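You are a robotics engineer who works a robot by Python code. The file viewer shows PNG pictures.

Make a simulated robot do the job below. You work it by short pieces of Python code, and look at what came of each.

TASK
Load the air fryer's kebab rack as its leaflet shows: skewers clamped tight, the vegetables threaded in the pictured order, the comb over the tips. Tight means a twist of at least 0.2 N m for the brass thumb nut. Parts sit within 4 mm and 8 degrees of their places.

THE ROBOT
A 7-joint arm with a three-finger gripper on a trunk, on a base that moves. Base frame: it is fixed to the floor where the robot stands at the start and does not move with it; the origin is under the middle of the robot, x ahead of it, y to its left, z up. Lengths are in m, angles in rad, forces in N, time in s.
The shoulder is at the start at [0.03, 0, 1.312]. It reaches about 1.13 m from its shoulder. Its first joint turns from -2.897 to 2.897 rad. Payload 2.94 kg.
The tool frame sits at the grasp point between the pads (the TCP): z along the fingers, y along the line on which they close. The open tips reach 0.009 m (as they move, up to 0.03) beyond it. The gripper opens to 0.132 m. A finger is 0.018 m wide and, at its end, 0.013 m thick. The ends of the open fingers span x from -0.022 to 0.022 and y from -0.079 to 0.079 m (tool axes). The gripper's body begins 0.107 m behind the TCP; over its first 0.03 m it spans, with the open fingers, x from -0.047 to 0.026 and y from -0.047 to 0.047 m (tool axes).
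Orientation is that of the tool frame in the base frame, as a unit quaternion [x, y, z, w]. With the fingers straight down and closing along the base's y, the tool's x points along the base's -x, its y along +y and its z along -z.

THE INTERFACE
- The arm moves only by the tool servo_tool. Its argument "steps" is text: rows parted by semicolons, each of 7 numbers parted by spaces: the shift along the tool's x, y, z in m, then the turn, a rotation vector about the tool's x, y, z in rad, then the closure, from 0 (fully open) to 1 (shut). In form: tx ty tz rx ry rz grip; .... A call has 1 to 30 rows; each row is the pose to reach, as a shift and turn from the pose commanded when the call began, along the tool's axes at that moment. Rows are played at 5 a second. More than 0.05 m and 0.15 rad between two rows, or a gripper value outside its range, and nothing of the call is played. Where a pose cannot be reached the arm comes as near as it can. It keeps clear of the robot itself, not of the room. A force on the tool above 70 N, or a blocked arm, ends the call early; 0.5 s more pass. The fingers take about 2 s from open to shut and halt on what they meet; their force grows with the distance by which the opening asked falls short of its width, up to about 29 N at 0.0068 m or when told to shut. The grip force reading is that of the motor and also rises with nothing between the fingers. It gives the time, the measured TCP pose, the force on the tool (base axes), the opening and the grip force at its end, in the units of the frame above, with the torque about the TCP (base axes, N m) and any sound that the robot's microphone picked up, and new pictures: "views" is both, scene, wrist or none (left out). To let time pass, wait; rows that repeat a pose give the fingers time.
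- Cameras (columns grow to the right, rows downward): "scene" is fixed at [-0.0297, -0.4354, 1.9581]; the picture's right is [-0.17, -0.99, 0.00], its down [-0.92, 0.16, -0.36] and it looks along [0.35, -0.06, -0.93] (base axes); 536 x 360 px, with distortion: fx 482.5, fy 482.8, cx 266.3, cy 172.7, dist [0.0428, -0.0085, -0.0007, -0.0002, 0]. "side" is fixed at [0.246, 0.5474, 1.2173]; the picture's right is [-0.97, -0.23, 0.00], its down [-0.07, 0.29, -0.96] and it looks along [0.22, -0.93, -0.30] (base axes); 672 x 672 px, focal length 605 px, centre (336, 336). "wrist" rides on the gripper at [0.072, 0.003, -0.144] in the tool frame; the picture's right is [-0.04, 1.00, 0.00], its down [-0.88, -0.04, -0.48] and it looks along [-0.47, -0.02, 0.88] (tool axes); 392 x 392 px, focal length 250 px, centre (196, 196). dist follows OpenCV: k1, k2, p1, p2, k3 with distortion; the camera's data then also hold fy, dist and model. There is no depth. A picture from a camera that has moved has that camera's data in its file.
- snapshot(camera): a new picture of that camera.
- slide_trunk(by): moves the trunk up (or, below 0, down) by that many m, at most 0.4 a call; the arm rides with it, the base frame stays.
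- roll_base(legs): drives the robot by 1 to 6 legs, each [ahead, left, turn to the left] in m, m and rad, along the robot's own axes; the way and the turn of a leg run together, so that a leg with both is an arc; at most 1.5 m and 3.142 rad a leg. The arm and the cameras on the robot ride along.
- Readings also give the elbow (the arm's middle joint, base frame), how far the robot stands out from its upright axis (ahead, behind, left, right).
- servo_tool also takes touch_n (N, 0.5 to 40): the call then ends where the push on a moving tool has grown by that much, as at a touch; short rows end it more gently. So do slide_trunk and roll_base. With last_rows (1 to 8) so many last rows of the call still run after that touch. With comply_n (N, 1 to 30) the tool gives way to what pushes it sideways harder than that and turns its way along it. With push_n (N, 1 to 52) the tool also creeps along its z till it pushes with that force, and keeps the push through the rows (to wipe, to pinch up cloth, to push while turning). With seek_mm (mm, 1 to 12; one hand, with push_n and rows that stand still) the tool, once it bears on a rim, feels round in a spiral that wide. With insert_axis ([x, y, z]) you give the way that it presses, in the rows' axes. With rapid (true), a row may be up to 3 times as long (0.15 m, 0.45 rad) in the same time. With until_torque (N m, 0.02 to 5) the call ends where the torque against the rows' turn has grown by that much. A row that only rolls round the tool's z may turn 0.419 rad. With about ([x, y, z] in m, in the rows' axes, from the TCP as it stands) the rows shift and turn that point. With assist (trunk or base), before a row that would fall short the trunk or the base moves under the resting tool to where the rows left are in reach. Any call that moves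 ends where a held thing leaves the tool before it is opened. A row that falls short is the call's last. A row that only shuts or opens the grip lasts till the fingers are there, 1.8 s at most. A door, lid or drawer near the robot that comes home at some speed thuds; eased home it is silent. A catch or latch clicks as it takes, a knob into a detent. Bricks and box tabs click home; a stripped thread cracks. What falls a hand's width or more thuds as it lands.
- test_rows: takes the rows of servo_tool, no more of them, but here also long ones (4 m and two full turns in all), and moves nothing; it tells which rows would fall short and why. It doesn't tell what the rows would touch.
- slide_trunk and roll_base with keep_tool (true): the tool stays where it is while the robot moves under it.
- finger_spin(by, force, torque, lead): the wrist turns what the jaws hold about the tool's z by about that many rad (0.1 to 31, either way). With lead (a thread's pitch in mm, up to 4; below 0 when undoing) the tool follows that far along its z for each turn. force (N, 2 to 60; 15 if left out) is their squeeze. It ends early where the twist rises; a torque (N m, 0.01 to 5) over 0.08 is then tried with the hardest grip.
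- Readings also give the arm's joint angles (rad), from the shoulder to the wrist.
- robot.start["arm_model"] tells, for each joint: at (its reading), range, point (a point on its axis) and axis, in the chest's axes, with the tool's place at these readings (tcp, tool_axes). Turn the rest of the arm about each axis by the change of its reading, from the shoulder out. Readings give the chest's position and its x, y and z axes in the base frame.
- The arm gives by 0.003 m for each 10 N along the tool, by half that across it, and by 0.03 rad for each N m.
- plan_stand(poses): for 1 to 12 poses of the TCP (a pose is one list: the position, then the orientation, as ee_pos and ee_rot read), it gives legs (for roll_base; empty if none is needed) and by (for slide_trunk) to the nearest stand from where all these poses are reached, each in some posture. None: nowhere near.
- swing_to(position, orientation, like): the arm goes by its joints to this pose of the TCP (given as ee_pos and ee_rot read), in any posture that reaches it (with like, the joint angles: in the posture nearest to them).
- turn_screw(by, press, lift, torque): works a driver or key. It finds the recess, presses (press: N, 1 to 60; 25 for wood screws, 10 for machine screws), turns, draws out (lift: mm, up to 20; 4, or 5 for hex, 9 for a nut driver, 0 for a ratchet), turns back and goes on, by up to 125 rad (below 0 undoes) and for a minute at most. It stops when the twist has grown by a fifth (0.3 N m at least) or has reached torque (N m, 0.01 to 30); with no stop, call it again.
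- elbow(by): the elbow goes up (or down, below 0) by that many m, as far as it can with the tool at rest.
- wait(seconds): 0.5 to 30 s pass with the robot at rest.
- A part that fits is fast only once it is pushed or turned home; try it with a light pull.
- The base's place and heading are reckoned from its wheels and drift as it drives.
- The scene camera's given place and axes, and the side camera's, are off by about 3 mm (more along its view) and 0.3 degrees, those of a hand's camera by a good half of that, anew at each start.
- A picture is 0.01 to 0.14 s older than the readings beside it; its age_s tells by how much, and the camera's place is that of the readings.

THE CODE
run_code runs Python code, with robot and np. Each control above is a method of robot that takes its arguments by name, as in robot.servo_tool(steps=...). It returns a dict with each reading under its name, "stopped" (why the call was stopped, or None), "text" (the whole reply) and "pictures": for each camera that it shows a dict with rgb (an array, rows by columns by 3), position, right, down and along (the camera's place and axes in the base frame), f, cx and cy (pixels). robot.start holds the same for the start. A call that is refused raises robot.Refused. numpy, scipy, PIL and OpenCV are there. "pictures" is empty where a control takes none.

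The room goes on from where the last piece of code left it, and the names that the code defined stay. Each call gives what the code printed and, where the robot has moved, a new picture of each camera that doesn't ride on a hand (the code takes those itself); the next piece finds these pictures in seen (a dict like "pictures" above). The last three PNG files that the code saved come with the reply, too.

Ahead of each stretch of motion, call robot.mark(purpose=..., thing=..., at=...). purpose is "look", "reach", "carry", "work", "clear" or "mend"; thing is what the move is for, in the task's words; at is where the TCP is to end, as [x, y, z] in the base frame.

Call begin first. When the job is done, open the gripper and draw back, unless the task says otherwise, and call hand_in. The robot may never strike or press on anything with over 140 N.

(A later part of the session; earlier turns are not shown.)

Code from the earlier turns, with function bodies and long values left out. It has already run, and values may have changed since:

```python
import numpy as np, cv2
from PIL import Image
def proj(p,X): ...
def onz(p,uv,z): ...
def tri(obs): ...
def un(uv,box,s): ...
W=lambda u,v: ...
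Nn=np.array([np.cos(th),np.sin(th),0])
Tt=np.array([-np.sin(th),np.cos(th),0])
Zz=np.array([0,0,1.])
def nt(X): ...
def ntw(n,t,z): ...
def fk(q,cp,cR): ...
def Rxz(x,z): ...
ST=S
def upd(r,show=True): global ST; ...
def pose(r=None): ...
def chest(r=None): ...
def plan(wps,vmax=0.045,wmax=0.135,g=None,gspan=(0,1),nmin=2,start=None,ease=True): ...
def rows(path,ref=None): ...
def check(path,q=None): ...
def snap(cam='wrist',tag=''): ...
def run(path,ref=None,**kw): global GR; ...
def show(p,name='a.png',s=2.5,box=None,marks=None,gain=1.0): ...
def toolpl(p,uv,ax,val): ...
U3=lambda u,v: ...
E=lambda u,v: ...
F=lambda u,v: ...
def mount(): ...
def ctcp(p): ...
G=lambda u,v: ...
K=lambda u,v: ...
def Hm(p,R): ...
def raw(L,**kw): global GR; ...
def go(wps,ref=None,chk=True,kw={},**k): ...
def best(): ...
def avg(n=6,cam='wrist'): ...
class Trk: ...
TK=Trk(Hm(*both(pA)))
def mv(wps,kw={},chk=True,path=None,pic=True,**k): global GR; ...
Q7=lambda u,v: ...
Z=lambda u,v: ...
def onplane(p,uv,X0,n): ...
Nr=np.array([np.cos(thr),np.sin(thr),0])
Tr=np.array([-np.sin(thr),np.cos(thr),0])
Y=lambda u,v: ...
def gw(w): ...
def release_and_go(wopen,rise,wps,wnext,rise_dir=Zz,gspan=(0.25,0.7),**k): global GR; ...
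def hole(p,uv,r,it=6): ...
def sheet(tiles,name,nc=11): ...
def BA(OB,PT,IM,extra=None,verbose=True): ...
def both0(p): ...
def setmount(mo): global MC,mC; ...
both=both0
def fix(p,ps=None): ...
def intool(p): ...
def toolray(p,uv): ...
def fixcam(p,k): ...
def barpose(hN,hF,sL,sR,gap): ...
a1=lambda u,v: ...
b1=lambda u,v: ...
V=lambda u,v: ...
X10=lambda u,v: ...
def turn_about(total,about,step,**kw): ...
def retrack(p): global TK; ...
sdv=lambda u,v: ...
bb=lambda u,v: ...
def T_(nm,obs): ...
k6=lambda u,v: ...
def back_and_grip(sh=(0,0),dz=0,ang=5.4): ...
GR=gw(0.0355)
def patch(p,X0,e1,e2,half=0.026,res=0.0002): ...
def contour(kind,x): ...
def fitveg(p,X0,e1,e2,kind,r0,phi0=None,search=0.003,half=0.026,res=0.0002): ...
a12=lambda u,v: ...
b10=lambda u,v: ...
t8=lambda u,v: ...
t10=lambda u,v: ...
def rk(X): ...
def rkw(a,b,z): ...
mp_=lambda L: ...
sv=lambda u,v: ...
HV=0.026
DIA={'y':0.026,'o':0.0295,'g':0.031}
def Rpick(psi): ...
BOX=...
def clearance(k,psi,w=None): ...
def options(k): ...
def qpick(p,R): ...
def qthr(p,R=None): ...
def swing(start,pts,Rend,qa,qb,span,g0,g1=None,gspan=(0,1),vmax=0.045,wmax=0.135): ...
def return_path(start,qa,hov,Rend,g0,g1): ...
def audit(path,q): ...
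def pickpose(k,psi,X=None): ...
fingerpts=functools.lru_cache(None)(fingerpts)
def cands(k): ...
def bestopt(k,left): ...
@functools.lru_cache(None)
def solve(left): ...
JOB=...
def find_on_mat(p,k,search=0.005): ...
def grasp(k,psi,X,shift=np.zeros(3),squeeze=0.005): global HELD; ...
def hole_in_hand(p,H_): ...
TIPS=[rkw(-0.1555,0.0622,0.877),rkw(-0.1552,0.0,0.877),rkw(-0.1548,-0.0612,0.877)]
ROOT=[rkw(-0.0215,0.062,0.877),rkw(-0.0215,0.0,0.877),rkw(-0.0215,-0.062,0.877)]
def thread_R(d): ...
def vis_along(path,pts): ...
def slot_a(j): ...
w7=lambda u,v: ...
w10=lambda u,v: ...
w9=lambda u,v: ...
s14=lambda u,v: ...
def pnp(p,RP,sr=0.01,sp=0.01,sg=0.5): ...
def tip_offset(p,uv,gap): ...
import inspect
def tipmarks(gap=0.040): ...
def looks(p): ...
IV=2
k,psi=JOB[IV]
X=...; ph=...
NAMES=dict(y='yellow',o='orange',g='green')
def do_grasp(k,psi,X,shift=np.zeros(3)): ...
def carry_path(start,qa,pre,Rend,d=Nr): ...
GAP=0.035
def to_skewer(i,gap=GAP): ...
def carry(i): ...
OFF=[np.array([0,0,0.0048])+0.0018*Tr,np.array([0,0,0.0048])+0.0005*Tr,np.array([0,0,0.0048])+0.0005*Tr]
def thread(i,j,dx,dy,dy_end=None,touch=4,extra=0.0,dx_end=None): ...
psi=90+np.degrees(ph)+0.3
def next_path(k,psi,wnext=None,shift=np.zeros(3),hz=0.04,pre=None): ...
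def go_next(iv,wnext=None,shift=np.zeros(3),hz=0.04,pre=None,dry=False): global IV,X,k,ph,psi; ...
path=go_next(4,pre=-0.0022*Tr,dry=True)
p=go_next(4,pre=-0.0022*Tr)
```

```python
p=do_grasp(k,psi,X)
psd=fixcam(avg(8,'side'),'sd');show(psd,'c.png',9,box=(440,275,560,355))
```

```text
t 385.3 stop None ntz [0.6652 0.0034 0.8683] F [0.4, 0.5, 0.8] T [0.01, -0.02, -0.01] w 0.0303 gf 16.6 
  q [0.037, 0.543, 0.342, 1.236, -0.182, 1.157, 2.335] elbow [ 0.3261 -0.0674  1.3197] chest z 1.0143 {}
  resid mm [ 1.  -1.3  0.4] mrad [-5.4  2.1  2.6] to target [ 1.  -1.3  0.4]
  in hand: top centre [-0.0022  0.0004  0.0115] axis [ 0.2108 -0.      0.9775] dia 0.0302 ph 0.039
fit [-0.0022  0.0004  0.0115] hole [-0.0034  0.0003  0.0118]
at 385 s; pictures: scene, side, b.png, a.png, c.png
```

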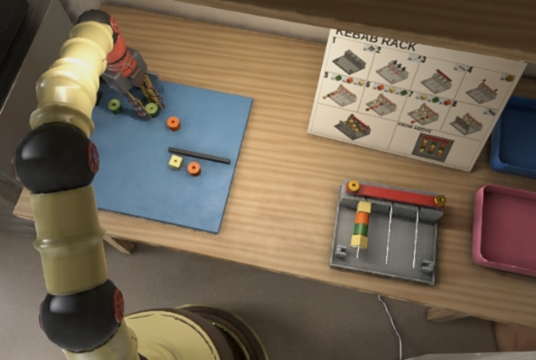

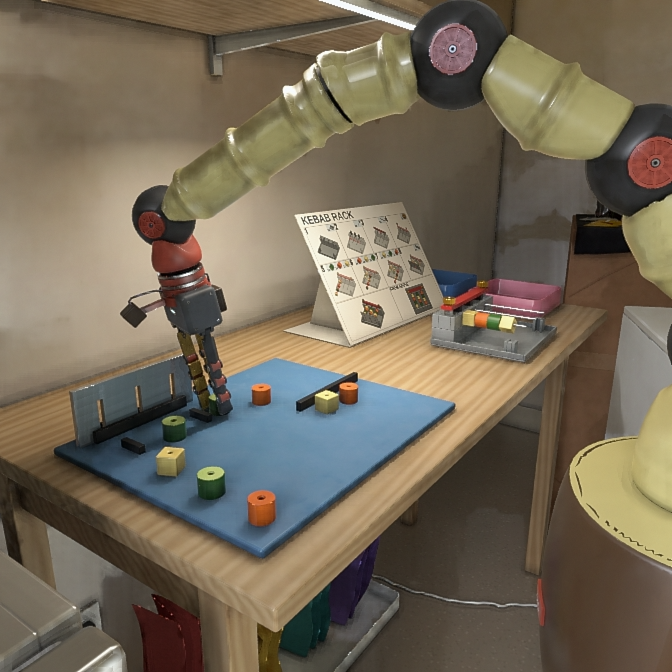

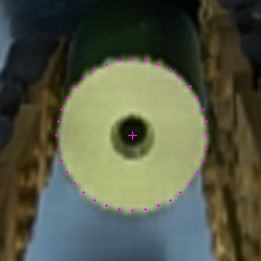

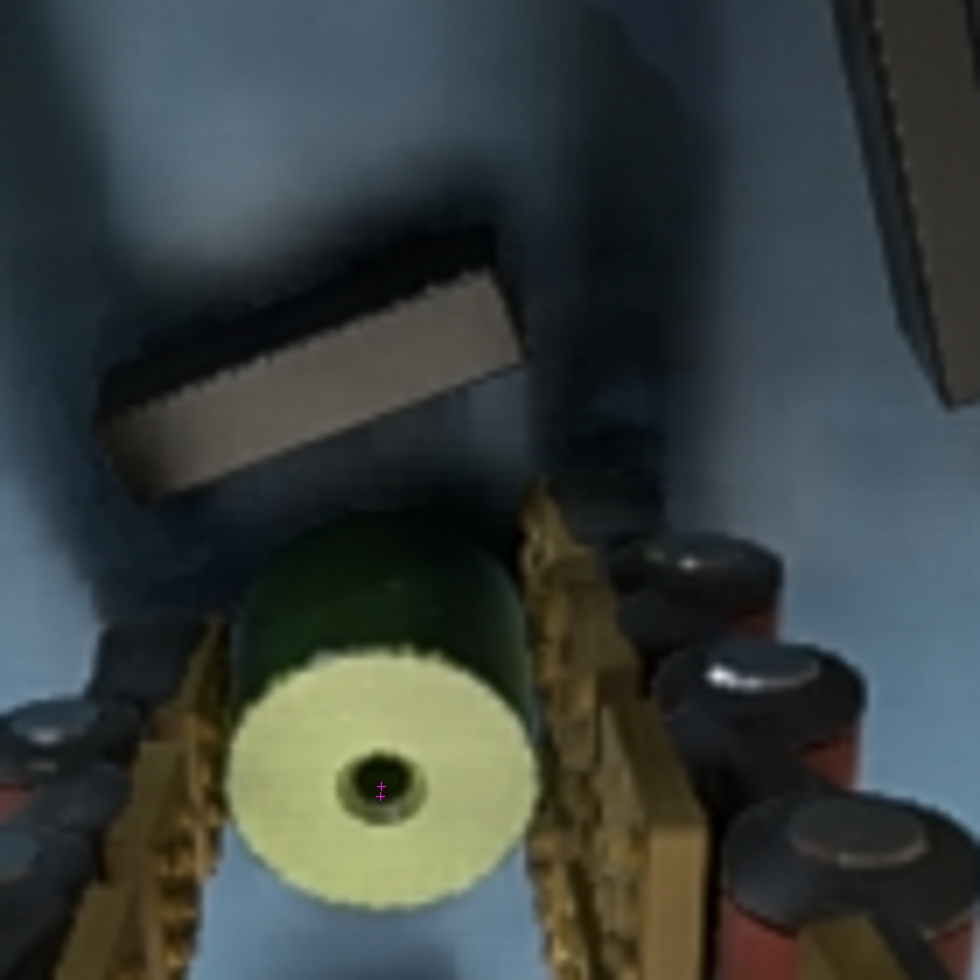

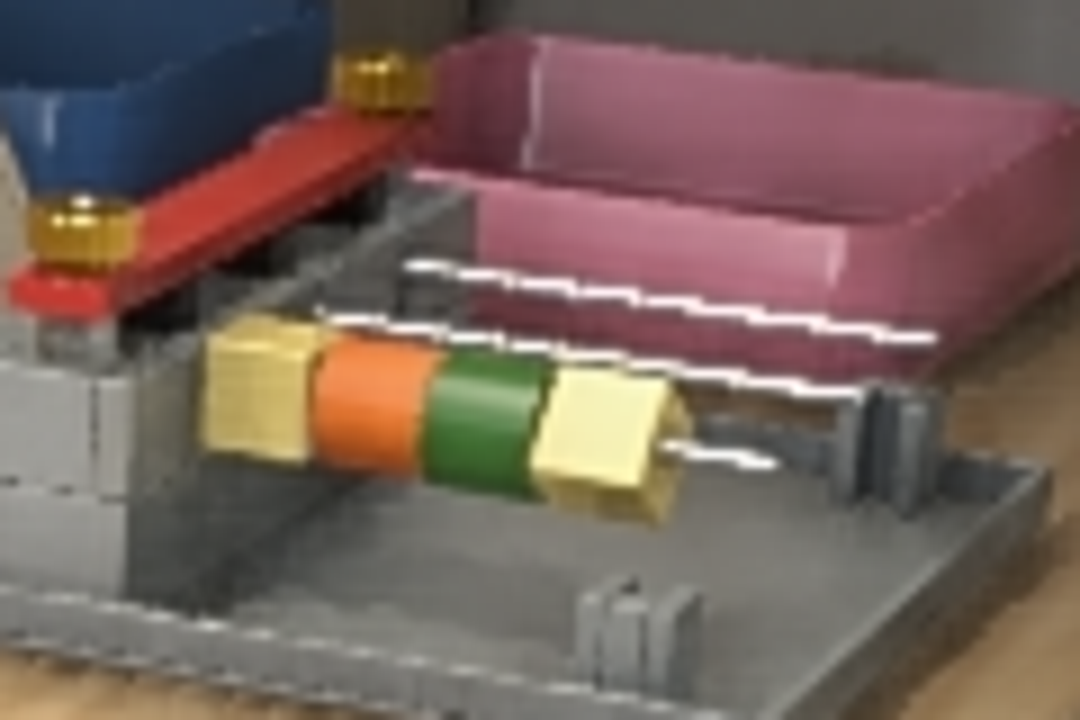

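```python
HELD['c']=HELD['c_fit']
cp,cR=chest()
for i in range(3):
    d=ROOT[i]-TIPS[i];d/=np.linalg.norm(d);R=thread_R(d);pre=TIPS[i]+OFF[i]-0.047*d-R@(HELD['c']+HV*HELD['a'])
    q=qthr(pre,R);f=fk(q,cp,cR);print(i,'tcp',pre.round(3),'wrist',f[2][5].round(3),'elbow',f[2][3].round(3),q.round(2))
mask=np.ones((980,980),np.uint8)
cv2.fillPoly(mask,[np.array([(370,395),(430,395),(430,310),(540,310),(560,340),(610,340),(740,470),(870,750),(980,790),(980,980),(0,980),(0,865),(120,850),(170,770),(230,570),(290,470)])],0)
cv2.fillPoly(mask,[np.array([(430,480),(545,480),(590,660),(650,795),(300,800),(380,620)])],1)
G=np.array([(x,y,z) for x in np.linspace(-0.36,-0.13,6) for y in np.linspace(-0.78,-0.60,5) for z in (0.86,0.90)])
def Rtilt(psi,al):
    h=np.cos(psi)*Nn+np.sin(psi)*Tt;return Rxz(h,-np.cos(al)*Zz-np.sin(al)*h)
def visfrac(tp,R):
    q=fix(p,(tp,R));uv=proj(q,G)*2.5;ok=(uv>2).all(1)&(uv<977).all(1)
    return sum(mask[int(v),int(u)] for (u,v),o in zip(uv,ok) if o)/len(G)
for pos in [(0.62,-0.06,0.97),(0.56,-0.18,1.0),(0.50,-0.26,1.0),(0.47,-0.32,1.0),(0.47,-0.32,1.03)]:
    print(pos)
    for al in (12,18,24,30,36):
        print('  ',al,[round(visfrac(ntw(*pos),Rtilt(np.radians(ps),np.radians(al))),2) for ps in (40,50,60,70,75,80,85,90,95)])
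```

```text
0 tcp [ 0.064 -0.643  0.887] wrist [-0.182 -0.552  0.943] elbow [-0.128 -0.419  1.332] [1.94 0.32 0.59 1.98 1.5  1.37 0.26]
1 tcp [ 0.043 -0.702  0.886] wrist [-0.203 -0.611  0.943] elbow [-0.136 -0.442  1.316] [1.94 0.42 0.54 1.84 1.48 1.38 0.36]
2 tcp [ 0.022 -0.759  0.886] wrist [-0.223 -0.667  0.943] elbow [-0.144 -0.465  1.297] [1.93 0.52 0.48 1.69 1.47 1.39 0.46]
(0.62, -0.06, 0.97)
   12 [np.float64(0.0), np.float64(0.0), np.float64(0.0), np.float64(0.0), np.float64(0.0), np.float64(0.0), np.float64(0.0), np.float64(0.0), np.float64(0.0)]
   18 [np.float64(0.0), np.float64(0.0), np.float64(0.0), np.float64(0.0), np.float64(0.0), np.float64(0.17), np.float64(0.28), np.float64(0.28), np.float64(0.1)]
   24 [np.float64(0.27), np.float64(0.32), np.float64(0.33), np.float64(0.13), np.float64(0.17), np.float64(0.5), np.float64(0.75), np.float64(0.57), np.float64(0.2)]
   30 [np.float64(0.73), np.float64(1.0), np.float64(0.92), np.float64(0.2), np.float64(0.22), np.float64(0.58), np.float64(0.85), np.float64(0.7), np.float64(0.27)]
   36 [np.float64(0.57), np.float64(1.0), np.float64(0.78), np.float64(0.1), np.float64(0.25), np.float64(0.67), np.float64(0.9), np.float64(0.75), np.float64(0.33)]
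(0.56, -0.18, 1.0)
   12 [np.float64(0.0), np.float64(0.0), np.float64(0.0), np.float64(0.0), np.float64(0.03), np.float64(0.15), np.float64(0.22), np.float64(0.17), np.float64(0.07)]
   18 [np.float64(0.12), np.float64(0.1), np.float64(0.13), np.float64(0.07), np.float64(0.27), np.float64(0.58), np.float64(0.67), np.float64(0.45), np.float64(0.15)]
   24 [np.float64(0.85), np.float64(0.97), np.float64(0.78), np.float64(0.23), np.float64(0.38), np.float64(0.7), np.float64(0.77), np.float64(0.55), np.float64(0.23)]
   30 [np.float64(0.8), np.float64(1.0), np.float64(0.67), np.float64(0.18), np.float64(0.4), np.float64(0.73), np.float64(0.83), np.float64(0.63), np.float64(0.27)]
   36 [np.float64(0.7), np.float64(1.0), np.float64(0.52), np.float64(0.17), np.float64(0.45), np.float64(0.78), np.float64(0.9), np.float64(0.65), np.float64(0.33)]
(0.5, -0.26, 1.0)
   12 [np.float64(0.0), np.float64(0.0), np.float64(0.02), np.float64(0.03), np.float64(0.2), np.float64(0.33), np.float64(0.4), np.float64(0.32), np.float64(0.15)]
   18 [np.float64(0.32), np.float64(0.38), np.float64(0.33), np.float64(0.22), np.float64(0.37), np.float64(0.58), np.float64(0.67), np.float64(0.5), np.float64(0.23)]
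   24 [np.float64(0.88), np.float64(1.0), np.float64(0.67), np.float64(0.27), np.float64(0.42), np.float64(0.68), np.float64(0.73), np.float64(0.57), np.float64(0.28)]
   30 [np.float64(0.82), np.float64(1.0), np.float64(0.55), np.float64(0.23), np.float64(0.43), np.float64(0.73), np.float64(0.78), np.float64(0.63), np.float64(0.33)]
   36 [np.float64(0.72), np.float64(0.93), np.float64(0.42), np.float64(0.23), np.float64(0.5), np.float64(0.78), np.float64(0.87), np.float64(0.65), np.float64(0.37)]
(0.47, -0.32, 1.0)
   12 [np.float64(0.08), np.float64(0.07), np.float64(0.05), np.float64(0.12), np.float64(0.33), np.float64(0.45), np.float64(0.48), np.float64(0.35), np.float64(0.17)]
   18 [np.float64(0.58), np.float64(0.62), np.float64(0.42), np.float64(0.33), np.float64(0.48), np.float64(0.62), np.float64(0.63), np.float64(0.47), np.float64(0.23)]
   24 [np.float64(0.92), np.float64(1.0), np.float64(0.53), np.float64(0.33), np.float64(0.5), np.float64(0.72), np.float64(0.68), np.float64(0.55), np.float64(0.28)]
   30 [np.float64(0.85), np.float64(0.9), np.float64(0.43), np.float64(0.3), np.float64(0.5), np.float64(0.75), np.float64(0.78), np.float64(0.57), np.float64(0.3)]
   36 [np.float64(0.8), np.float64(0.82), np.float64(0.32), np.float64(0.35), np.float64(0.6), np.float64(0.82), np.float64(0.8), np.float64(0.6), np.float64(0.33)]
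(0.47, -0.32, 1.03)
   12 [np.float64(0.23), np.float64(0.23), np.float64(0.17), np.float64(0.22), np.float64(0.42), np.float64(0.57), np.float64(0.62), np.float64(0.43), np.float64(0.27)]
   18 [np.float64(0.8), np.float64(0.9), np.float64(0.53), np.float64(0.33), np.float64(0.5), np.float64(0.67), np.float64(0.7), np.float64(0.55), np.float64(0.28)]
   24 [np.float64(0.88), np.float64(0.98), np.float64(0.5), np.float64(0.3), np.float64(0.5), np.float64(0.75), np.float64(0.77), np.float64(0.6), np.float64(0.32)]
   30 [np.float64(0.82), np.float64(0.87), np.float64(0.4), np.float64(0.3), np.float64(0.55), np.float64(0.78), np.float64(0.8), np.float64(0.63), np.float64(0.37)]
   36 [np.float64(0.8), np.float64(0.77), np.float64(0.27), np.float64(0.35), np.float64(0.62), np.float64(0.85), np.float64(0.83), np.float64(0.63), np.float64(0.38)]
at 385 s; pictures: none, as the robot has not moved
```

```python
tp,R=TK.get()
Rl=Rtilt(np.radians(84),np.radians(23));pl=ntw(0.53,-0.22,1.0)
path=plan([(tp+[0,0,0.05],R),(ntw(0.61,-0.07,0.975),None),(pl,Rl)],start=(tp,R))
Q=audit(path,ST['joint angles'])
tr=robot.test_rows(steps=rows(path,TK.get()))['text'];print(tr)
if tr.startswith('every'):
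    robot.mark(purpose='carry',thing='green vegetable to the middle skewer',at=list(pl))
    p=mv(None,path=path,chk=False)
    show(fix(p),'a.png',2.5)
    Gs=np.array([(-0.143,-0.613,0.845),(-0.285,-0.667,0.845),(-0.223,-0.73,0.845),(-0.223,-0.667,0.845),(-0.143,-0.76,0.845)])
    show(fix(p),'b.png',6,box=(0,200,160,360),marks=Gs)
```

```text
rows 9 shelf 0.12 ikerr 0.0 qend [ 0.28  0.03  0.39  1.69 -0.43  1.15  1.97] maxdq [0.05 0.09 0.03 0.09 0.04 0.07 0.06]
  wrist dist min 0.562 wrist z min 1.153 qmin [ 0.04  0.03  0.3   1.23 -0.43  1.15  1.97] qmax [ 0.28  0.53  0.39  1.69 -0.17  1.26  2.32]
  low z [0.851 0.894 0.918 0.934 0.945 0.954 0.96  0.963 0.963]
every row is in reach
t 387.7 stop None ntz [ 0.5301 -0.2175  1.    ] F [-0.5, -0.7, -0.1] T [-0.01, 0.01, -0.01] w 0.0303 gf 15.7 
  q [0.264, 0.028, 0.394, 1.686, -0.431, 1.154, 1.984] elbow [ 0.1625 -0.1591  1.428 ] chest z 1.0148 {}
  resid mm [-0.4  1.8 -0.1] mrad [-0.6  0.3 -1.4] to target [-0.4  1.8 -0.1]
at 388 s; pictures: scene, side, a.png, b.png
```

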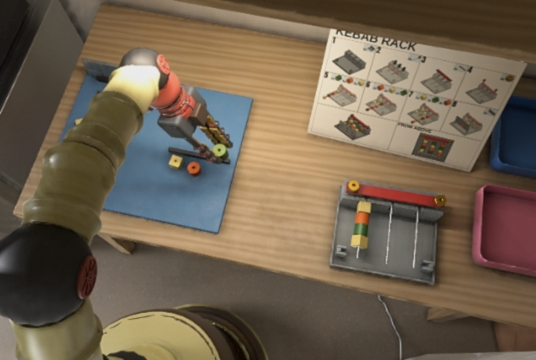

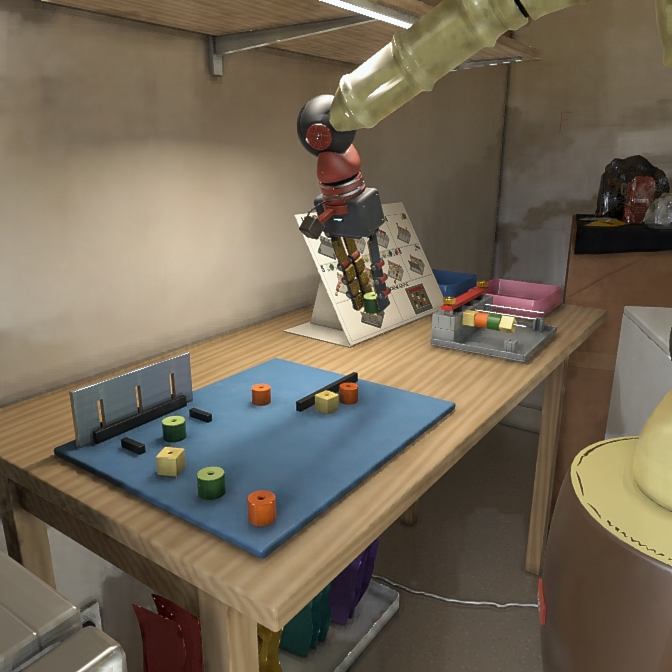

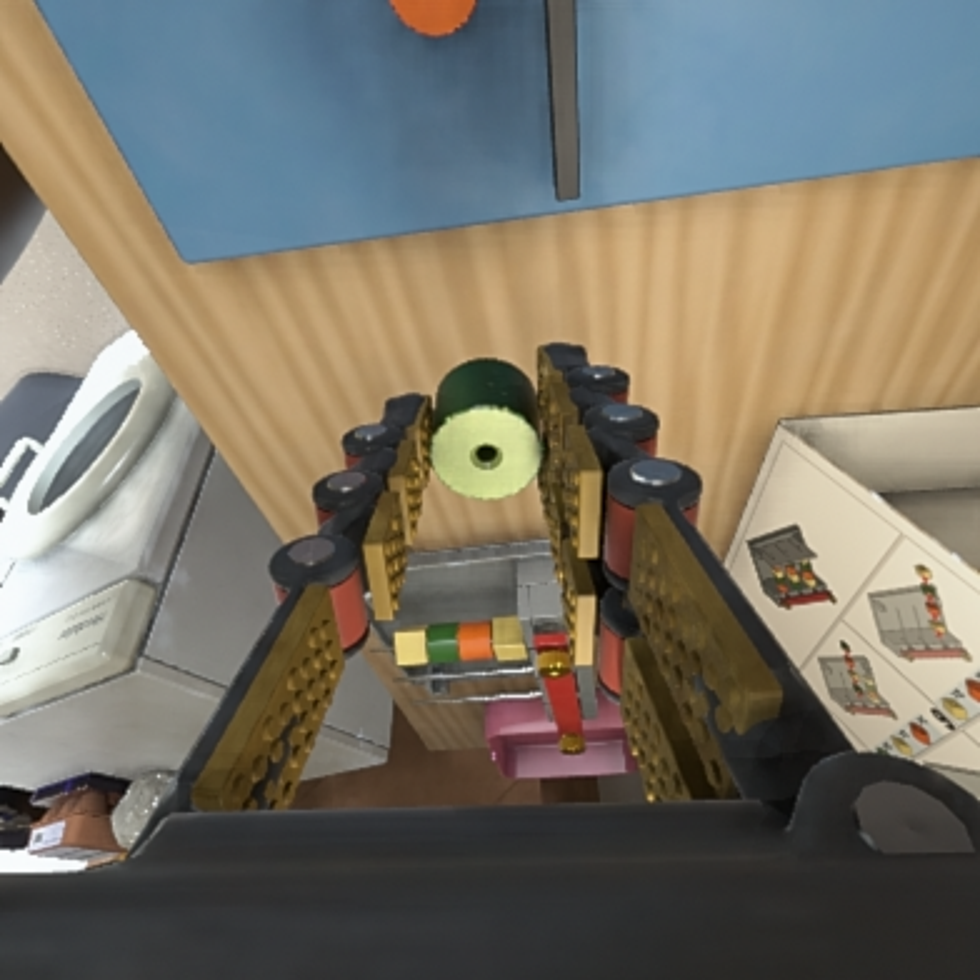

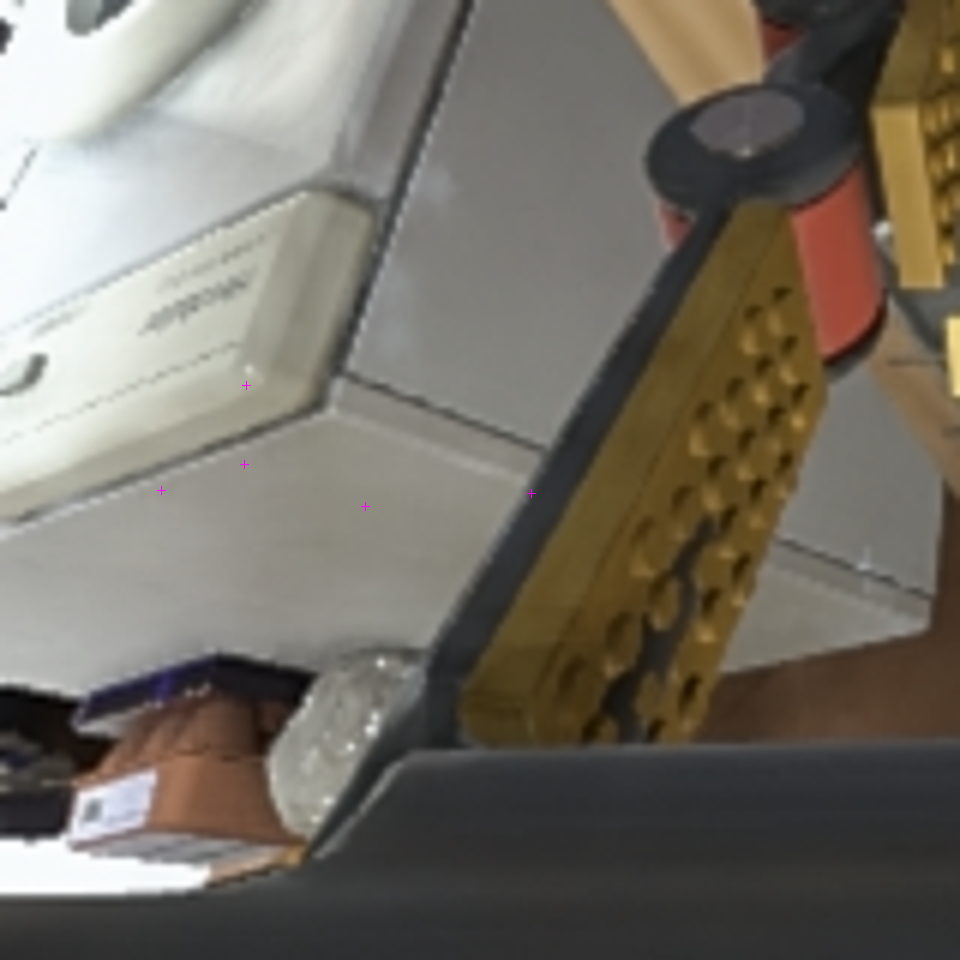

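```python
pf=fix(p);box=(0,200)
for uv in [(335,408),(930,622),(370,652),(220,656),(0,690),(0,535),(245,372)]:
    print(uv,onz(pf,un(uv,box,6),0.845).round(3))
psd=fixcam(avg(4,'side'),'sd')
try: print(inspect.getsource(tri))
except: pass
print(tri([pf,psd],[un((930,622),box,6),(624,307.5)]))
```

```text
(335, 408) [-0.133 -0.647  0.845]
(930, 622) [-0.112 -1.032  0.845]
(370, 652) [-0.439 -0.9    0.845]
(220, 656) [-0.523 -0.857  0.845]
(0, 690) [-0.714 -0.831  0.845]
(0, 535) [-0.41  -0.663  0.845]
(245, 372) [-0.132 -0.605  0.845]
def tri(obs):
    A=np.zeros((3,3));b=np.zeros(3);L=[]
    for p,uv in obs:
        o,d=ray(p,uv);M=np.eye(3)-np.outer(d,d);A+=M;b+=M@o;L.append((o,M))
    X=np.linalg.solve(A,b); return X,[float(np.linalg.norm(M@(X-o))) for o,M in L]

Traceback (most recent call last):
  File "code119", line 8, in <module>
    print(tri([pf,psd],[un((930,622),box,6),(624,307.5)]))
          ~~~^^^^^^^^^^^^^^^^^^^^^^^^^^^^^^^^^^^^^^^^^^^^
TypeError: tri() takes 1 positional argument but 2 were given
at 388 s; pictures: none, as the robot has not moved
```

```python
print(tri([(pf,un((930,622),box,6)),(psd,(624,307.5))]))
LOAD=[4,0,0]
def rackclear(path,held=True,w=None,skip=None):
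    out=[]
    for tp,R,g in path:
        P=fingerpts(w or max((1-g)*0.1323,0.026))
        if held:
            th_=np.linspace(0,2*np.pi,12,endpoint=False)
            ring=0.0184*(np.outer(np.cos(th_),HELD['ex'])+np.outer(np.sin(th_),HELD['ey']))
            P=np.r_[P,HELD['c']+ring,HELD['c']+ring+HV*HELD['a']]
        W_=P@R.T+tp-rkw(0,0,0);A=np.c_[W_@Nr,W_@Tr,W_[:,2]];m=0.09
        def bx(a0,a1,b0,b1,z0,z1):
            lo=np.array([a0,b0,z0]);hi=np.array([a1,b1,z1]);return np.linalg.norm(np.clip(np.maximum(lo-A,A-hi),0,None),axis=1).min()
        for i,b in enumerate((0.062,0,-0.062)):
            if i==skip:continue
            r_=np.hypot(A[:,1]-b,A[:,2]-0.877)
            m=min(m,np.hypot(np.clip(r_-0.002,0,None),np.clip(-0.156-A[:,0],0,None)).min())
            if LOAD[i]:m=min(m,np.hypot(np.clip(r_-0.0185,0,None),np.clip(slot_a(LOAD[i]-1)-0.014-A[:,0],0,None)).min())
        m=min(m,bx(-0.0215,0.03,-0.11,0.11,0,0.887),bx(-0.013,0.013,-0.105,0.105,0,0.922),bx(-0.15,-0.128,0.088,0.11,0,0.853),bx(-0.15,-0.128,-0.11,-0.088,0,0.853),bx(-0.175,0.03,-0.115,0.115,0,0.838))
        out.append(m)
    return np.array(out).round(3)
def finish_carry(i,path):
    Q=audit(path,ST['joint angles']);rc=rackclear(path);print('rack',rc)
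    if len(path)>30:print('too long');return None
    tr=robot.test_rows(steps=rows(path,TK.get()))['text'];print(tr)
    if not tr.startswith('every row') or rc.min()<0.012:return None
    robot.mark(purpose='carry',thing='%s vegetable to the %s skewer'%(NAMES[HELD['k'][0]],['left','middle','right'][i]),at=list(path[-1][0]))
    p=mv(None,path=path,chk=False)
    tp,R=TK.get();mp,mR=both(p)
    for nm,(t_,R_) in dict(tk=(tp,R),meas=(mp,mR)).items():
        cl=t_+R_@(HELD['c']+HV*HELD['a']);print(nm,rk(cl),'axis',rk(R_@HELD['a']+rkw(0,0,0)))
    print([np.round((u+.5-np.array([145,85]))*9-.5,1) for u in proj(intool(p),tipmarks(GAP))])
    show(intool(p),'a.png',9,box=(145,85,245,205),marks=tipmarks(GAP))
    show(p,'b.png',4,box=(60,30,310,230))
    return p
def carry(i):return finish_carry(i,to_skewer(i))
i=1;d=ROOT[i]-TIPS[i];d/=np.linalg.norm(d);R=thread_R(d)
pre=TIPS[i]+OFF[i]-GAP*d-R@(HELD['c']+HV*HELD['a']);pb=pre-0.012*d
path=swing(TK.get(),[ntw(0.43,-0.41,0.99),pb+0.05*Tr+0.014*Nr+[0,0,0.055],pb],R,np.array(ST['joint angles']),qthr(pb,R),(0,2.3),GR)+[(pre-0.005*d,R,GR),(pre,R,GR)]
p=finish_carry(1,path)
```

```text
(array([-0.1138, -1.0338,  0.8412]), [0.003032061595156728, 0.0030320615951574116])
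rows 26 shelf 0.125 ikerr 0.0 qend [1.91 0.33 0.69 1.74 1.5  1.37 0.39] maxdq [0.1  0.09 0.04 0.08 0.12 0.07 0.1 ]
  wrist dist min 0.447 wrist z min 0.943 qmin [ 0.32  0.05  0.33  1.54 -0.38  1.17  0.39] qmax [1.93 0.33 0.69 1.86 1.5  1.55 1.92]
  low z [0.963 0.961 0.959 0.958 0.958 0.954 0.95  0.947 0.944 0.942 0.94  0.938 0.936 0.934 0.931 0.929 0.926 0.922 0.918 0.914 0.909 0.899 0.871 0.859 0.859 0.859]
rack [0.09  0.09  0.09  0.09  0.09  0.09  0.09  0.09  0.09  0.09  0.09  0.09  0.09  0.079 0.07  0.063 0.057 0.052 0.051 0.052 0.051 0.051 0.045 0.037 0.032 0.03 ]
every row is in reach
t 393.9 stop None ntz [ 0.3083 -0.6395  0.8858] F [-0.3, 0.0, 0.0] T [-0.01, 0.0, -0.02] w 0.0303 gf 15.8 
  q [1.902, 0.309, 0.7, 1.754, 1.506, 1.368, 0.386] elbow [ 0.0379 -0.4488  1.3111] chest z 1.0152 {}
  resid mm [ 0.1 -1.1 -1.2] mrad [0.5 2.1 2.2] to target [ 0.1 -1.1 -1.2]
tk [-0.1901  0.0003  0.8815] axis [1.     0.0003 0.0001]
meas [-0.1902 -0.0005  0.8806] axis [ 1.      0.0022 -0.0021]
[array([445.1, 875.1]), array([444.5, 485.5]), array([444.2, 273.2]), array([444. , 116.6])]
at 394 s; pictures: scene, side, a.png, b.png
```

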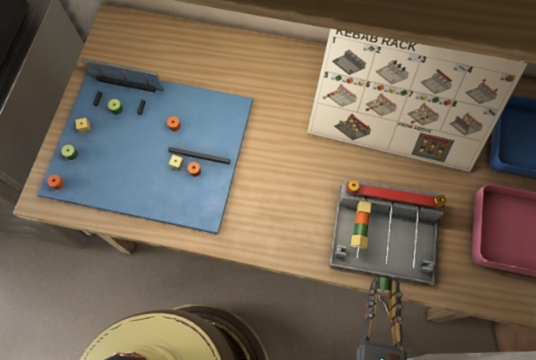

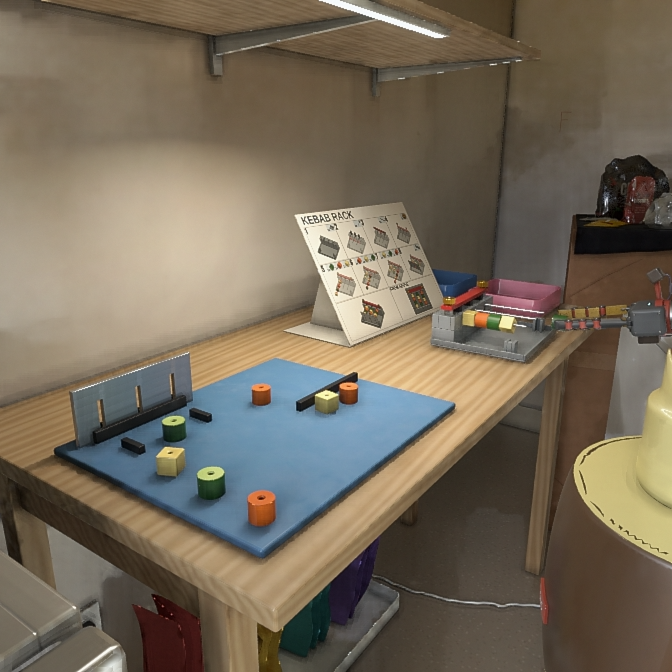

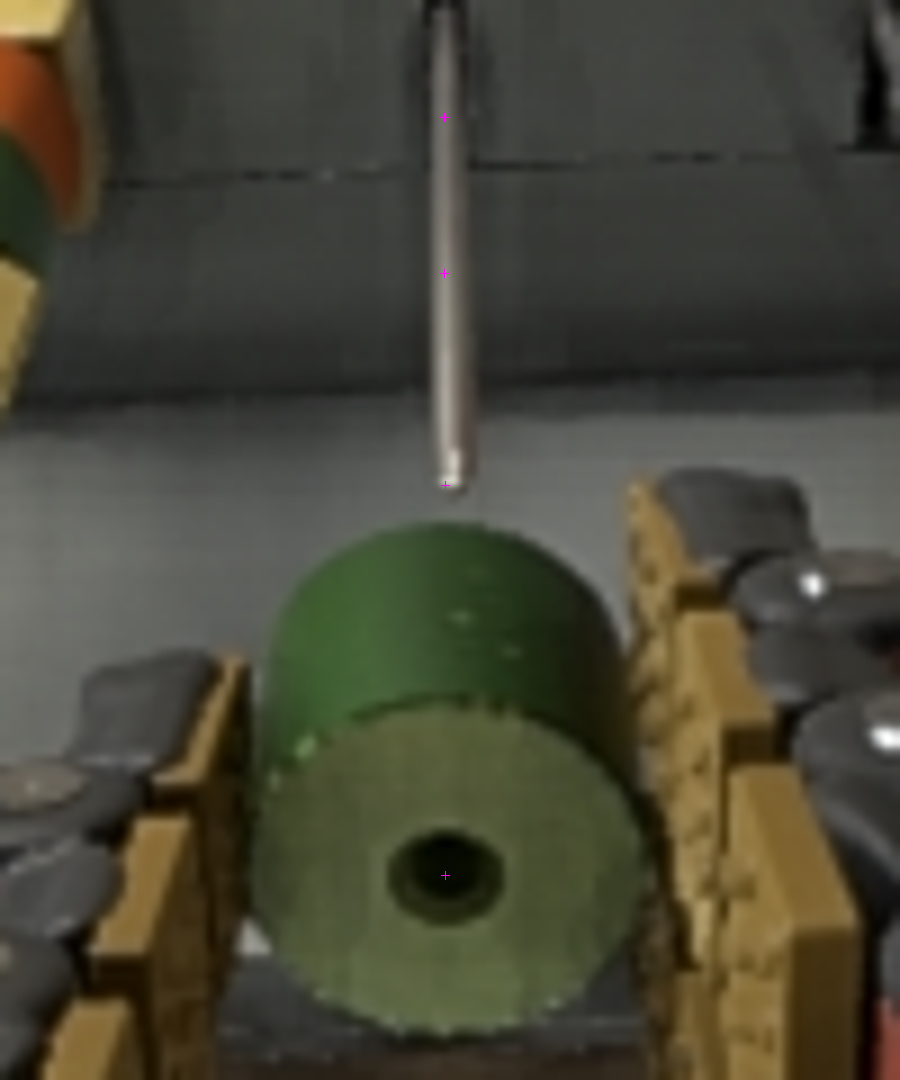

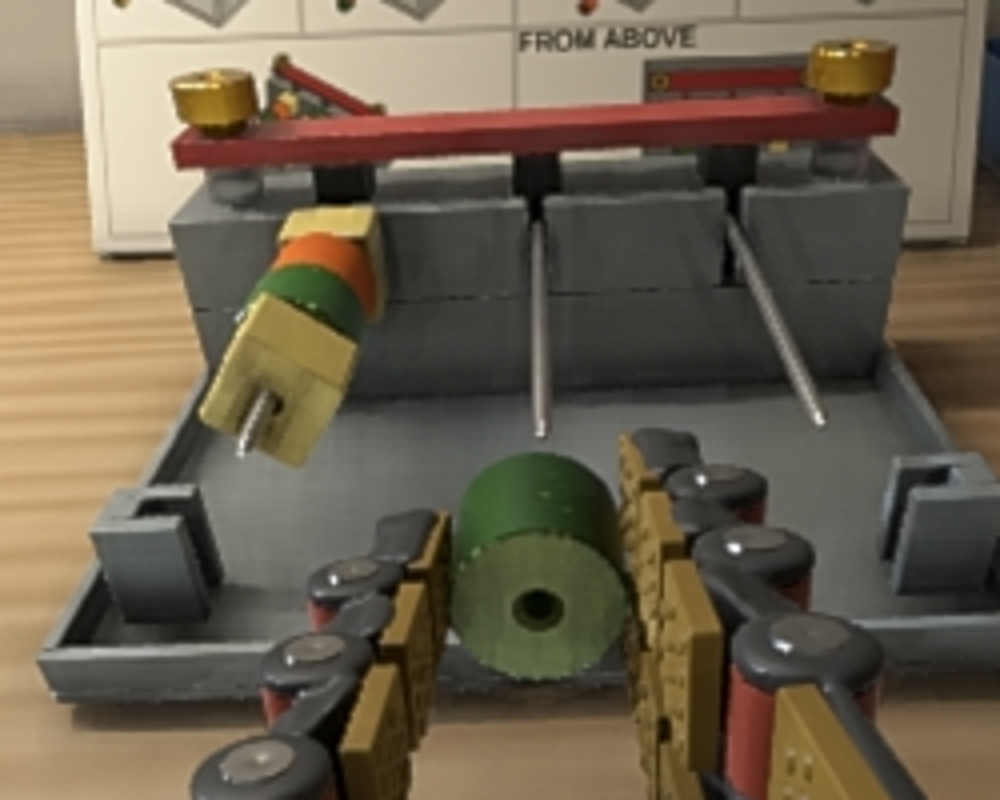

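```python
PM=p
p=thread(1,0,0.0004,0.0010,0.0006)
looks(p)
```

```text
t 401.9 stop None ntz [ 0.4741 -0.635   0.8872] F [0.2, -0.9, -1.0] T [0.0, -0.01, -0.02] w 0.0303 gf 15.5 
  q [1.567, 0.351, 0.682, 1.674, 1.805, 1.23, 0.428] elbow [ 0.1332 -0.4382  1.3044] chest z 1.0152 {}
  resid mm [-1.2  0.2  0.4] mrad [ 0.7  2.8 -0.6] to target [-1.2  0.2  0.4]
  rows 18 centre tk [-0.036  -0.0002  0.8819] meas [-0.0369 -0.      0.8822] slot -0.0352
at 403 s; pictures: scene, side, a.png, b.png, c.png
```

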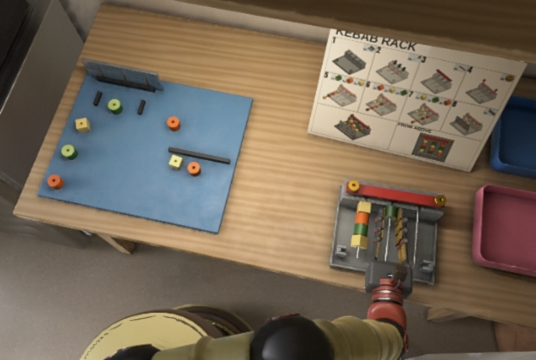

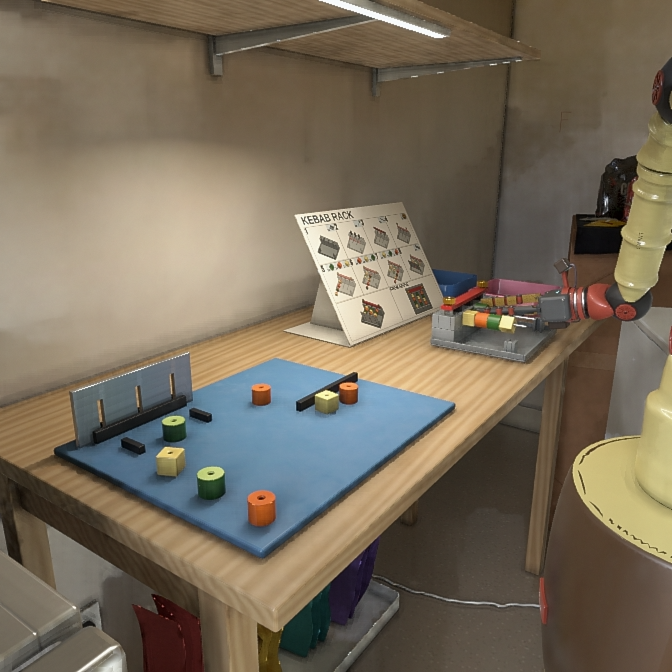

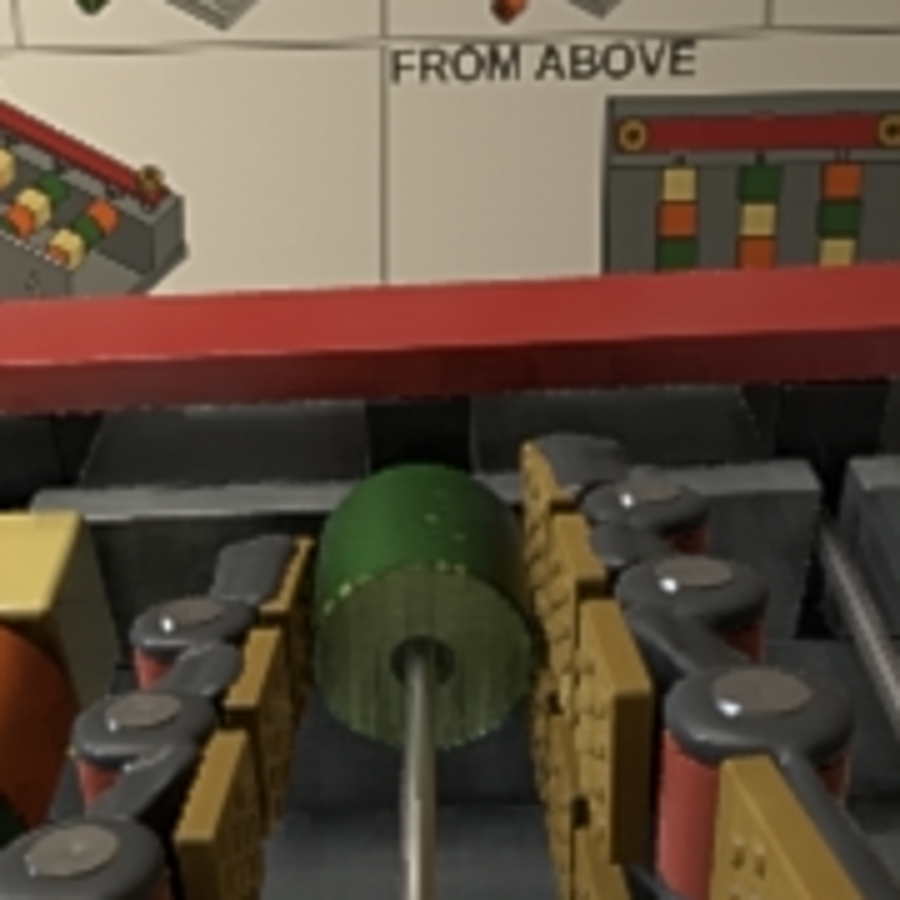

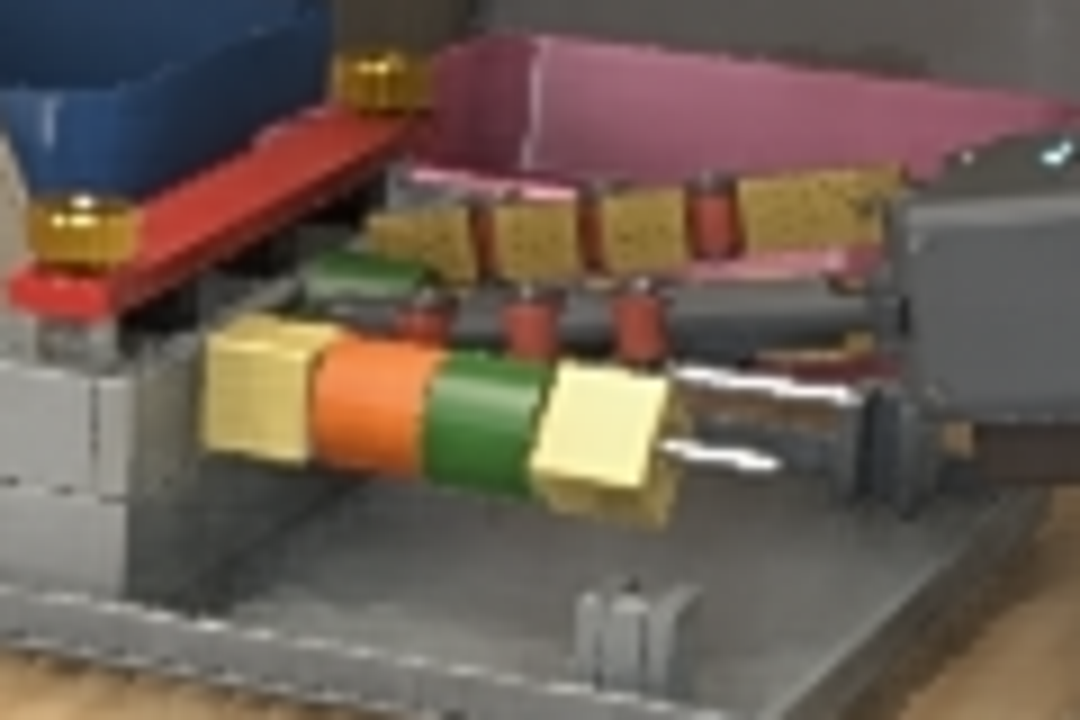

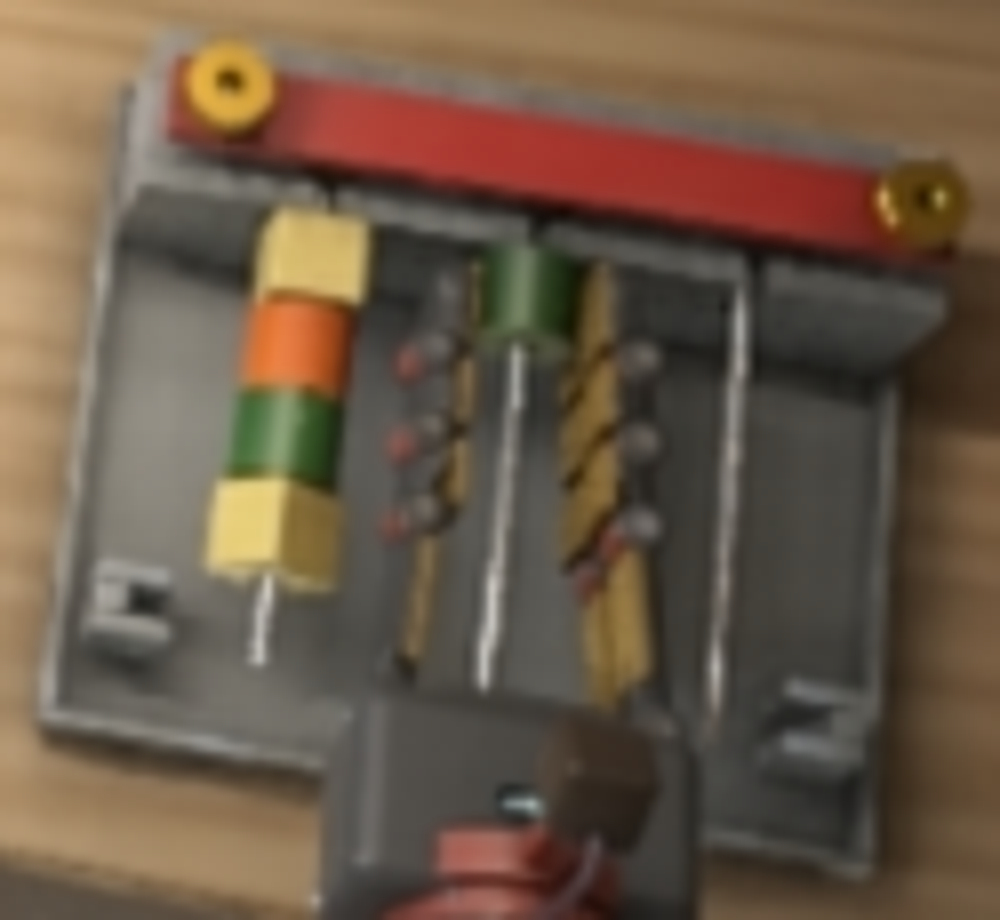

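```python
LOAD=[4,1,0]
pf=fix(PM,(both(PM)[0]-[0,0,0.0045],both(PM)[1]))
P4=np.array([rk(onplane(pf,un(uv,(60,30),4),rkw(-0.1297,0,0.877),Nr)) for uv in [(245,335),(340,390),(302,466),(199,414)]])
print(P4,P4.mean(0))
e=np.roll(P4,-1,0)-P4;print(np.degrees(np.arctan2(-e[:,2],-e[:,1]))%90,np.linalg.norm(e,axis=1))
def cubepose(C,phi,beta,d=Nr,ct=np.array([0.001,0,0.024])):
    u=np.cos(phi)*Zz-np.sin(phi)*Tr
    R=Rxz(np.cos(beta)*u+np.sin(beta)*d,np.cos(beta)*d-np.sin(beta)*u)
    return C-R@ct,R
BETA=np.radians(28);phi=np.radians(39)
Cc=rkw(-0.1167,0.0625,0.8757+0.0045)
pg,Rg=cubepose(Cc,phi,BETA);hov=pg-0.045*Rg[:,2]
tp,R=TK.get();g0=gw(0.039);old=GR;GR=g0
path=[(tp,R,g0)]+plan([(tp+[0,0,0.045]-0.014*Nr,R),(hov+[0,0,0.03]-0.012*Tr+0.005*Nr,None),(hov,Rg)],start=(tp,R),g=gw(0.037));GR=old
Q=audit(path,ST['joint angles']);print(rackclear([(a-[0,0,0.005],b,c) for a,b,c in path],held=False))
for (p_,R_,g_) in path: print(rk(p_).round(3),round(g_,3))
p2=plan([(pg,Rg)],start=(hov,Rg),vmax=0.012)+[cubepose(Cc,f_,BETA)+(GR,) for f_ in np.linspace(phi,0,7)]
print(rackclear([(a-[0,0,0.005],b,c) for a,b,c in p2],held=False,w=0.037,skip=0));check(p2,Q[-1])
psd=fixcam(avg(8,'side'),'sd');show(psd,'c.png',9,box=(440,275,560,355))
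```

```text
[[-0.1297  0.0649  0.8903]
 [-0.1297  0.0458  0.8763]
 [-0.1297  0.0587  0.8568]
 [-0.1297  0.0803  0.8716]] [-0.1297  0.0624  0.8737]
[36.334  33.3927 34.4196 39.6437] [0.0237 0.0233 0.0263 0.0242]
rows 9 shelf 0.412 ikerr 0.0 qend [1.76 0.36 0.51 1.75 1.24 1.33 1.27] maxdq [0.05 0.04 0.03 0.03 0.12 0.03 0.16]
  wrist dist min 0.503 wrist z min 0.943 qmin [1.57 0.28 0.51 1.66 1.24 1.22 0.43] qmax [1.76 0.37 0.68 1.78 1.81 1.33 1.27]
  low z [0.859 0.88  0.902 0.899 0.896 0.893 0.89  0.869 0.858]
[0.001 0.001 0.01  0.019 0.014 0.011 0.021 0.017 0.013]
[-0.06   0.     0.886] 0.705
[-0.063 -0.     0.908] 0.707
[-0.079  0.001  0.932] 0.709
[-0.103  0.005  0.933] 0.711
[-0.134  0.014  0.934] 0.713
[-0.161  0.023  0.935] 0.715
[-0.174  0.032  0.934] 0.717
[-0.178  0.039  0.915] 0.718
[-0.178  0.043  0.905] 0.72
[0.01  0.008 0.007 0.004 0.001 0.    0.    0.001 0.003 0.005 0.008 0.011 0.014]
rows 13 shelf 0.435 ikerr 0.0 qend [1.63 0.1  0.68 1.9  1.59 1.01 0.52] maxdq [0.02 0.05 0.03 0.03 0.07 0.05 0.14]
at 403 s; pictures: c.png
```

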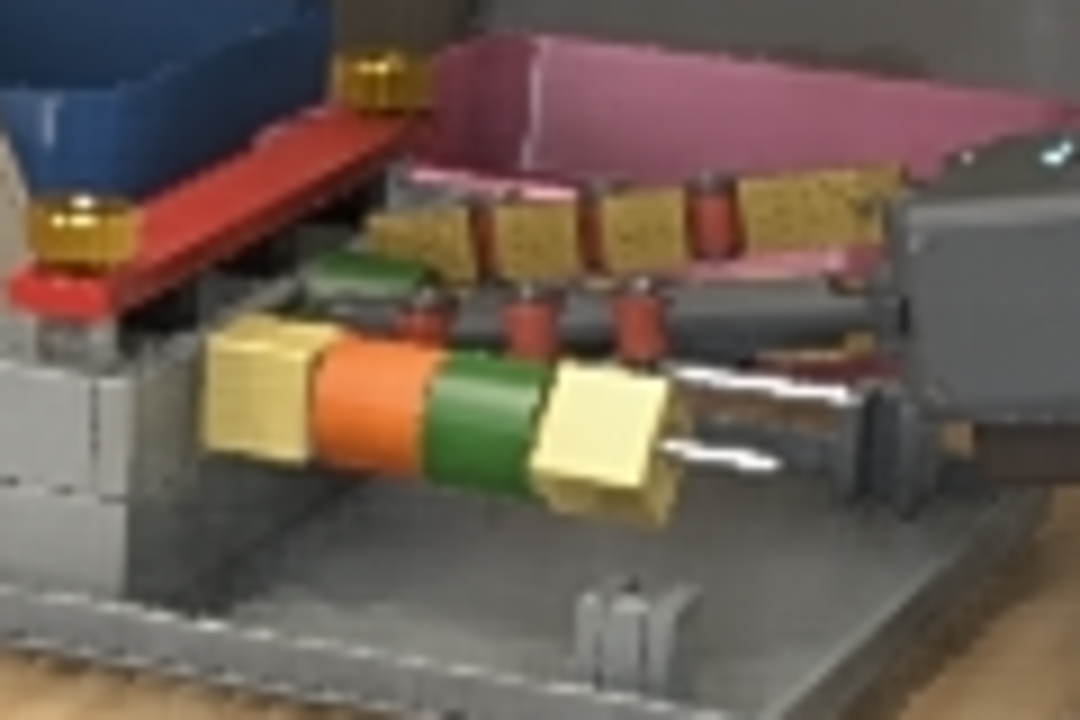

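```python
def parts(tp,R,w,zoff=0.005):
    P=fingerpts(w);W_=P@R.T+tp-rkw(0,0,0)-[0,0,zoff];A=np.c_[W_@Nr,W_@Tr,W_[:,2]]
    def bx(a0,a1,b0,b1,z0,z1):
        lo=np.array([a0,b0,z0]);hi=np.array([a1,b1,z1]);return np.linalg.norm(np.clip(np.maximum(lo-A,A-hi),0,None),axis=1).min()
    r_=np.hypot(A[:,1]-0.002,A[:,2]-0.877)
    return np.array([np.hypot(np.clip(r_-0.002,0,None),np.clip(-0.156-A[:,0],0,None)).min(),bx(-0.15,-0.128,0.088,0.11,0,0.853),bx(-0.175,-0.165,-0.115,0.115,0,0.838),A[:,2].min()-0.826])
for be in (20,28,40):
  for f_ in (42,-48):
    pg,Rg=cubepose(Cc,np.radians(f_),np.radians(be))
    m=np.min([parts(pg-s*Rg[:,2],Rg,0.035) for s in (0,0.01,0.02,0.03,0.045)]+[parts(*cubepose(Cc,np.radians(f_*x),np.radians(be)),0.026) for x in (0.75,0.5,0.25,0)],axis=0)
    print(be,f_,'midrod, socket, rim, floor',m.round(4))
```

```text
20 42 midrod, socket, rim, floor [0.0058 0.0148 0.0059 0.0112]
20 -48 midrod, socket, rim, floor [0.0211 0.     0.0129 0.0141]
28 42 midrod, socket, rim, floor [0.0053 0.0149 0.0101 0.0116]
28 -48 midrod, socket, rim, floor [0.0215 0.     0.0171 0.0187]
40 42 midrod, socket, rim, floor [0.0053 0.0143 0.0158 0.0128]
40 -48 midrod, socket, rim, floor [0.023  0.     0.0233 0.0188]
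at 403 s; pictures: none, as the robot has not moved
```

```python
phi=np.radians(41)
pg,Rg=cubepose(Cc,phi,BETA);hov=pg-0.045*Rg[:,2]
tp,R=TK.get();g0=gw(0.039);old=GR;GR=g0
path=[(tp,R,g0)]+plan([(tp+[0,0,0.048]-0.014*Nr,R),(hov+[0,0,0.033]-0.008*Tr+0.005*Nr,None),(hov,Rg)],start=(tp,R),g=gw(0.036));GR=old
print(rackclear([(a-[0,0,0.005],b,c) for a,b,c in path],held=False))
robot.mark(purpose='mend',thing='square the rolled yellow vegetable on the left skewer',at=list(hov))
p=mv(None,path=path)
show(p,'a.png',7,box=(130,70,270,210))
psd=fixcam(avg(8,'side'),'sd');show(psd,'b.png',9,box=(440,275,560,355))
psc=fixcam(avg(8,'scene'),'sc');show(psc,'c.png',8,box=(325,175,450,290))
```

```text
[0.001 0.001 0.012 0.022 0.018 0.013 0.019 0.026 0.015 0.012]
rows 10 shelf 0.412 ikerr 0.0 qend [1.76 0.37 0.5  1.74 1.24 1.34 1.31] maxdq [0.05 0.05 0.03 0.03 0.1  0.03 0.15]
t 406.3 stop None ntz [ 0.3567 -0.5955  0.9044] F [-0.1, 0.4, 0.2] T [-0.02, -0.02, 0.01] w 0.0363 gf 0.1 
  q [1.763, 0.354, 0.51, 1.754, 1.241, 1.344, 1.299] elbow [ 0.0764 -0.4403  1.3386] chest z 1.0146 {}
  resid mm [ 0.3 -0.4  0.5] mrad [-3.5 -2.3 -1.8] to target [ 0.3 -0.4  0.5]
at 406 s; pictures: scene, side, a.png, b.png, c.png
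```

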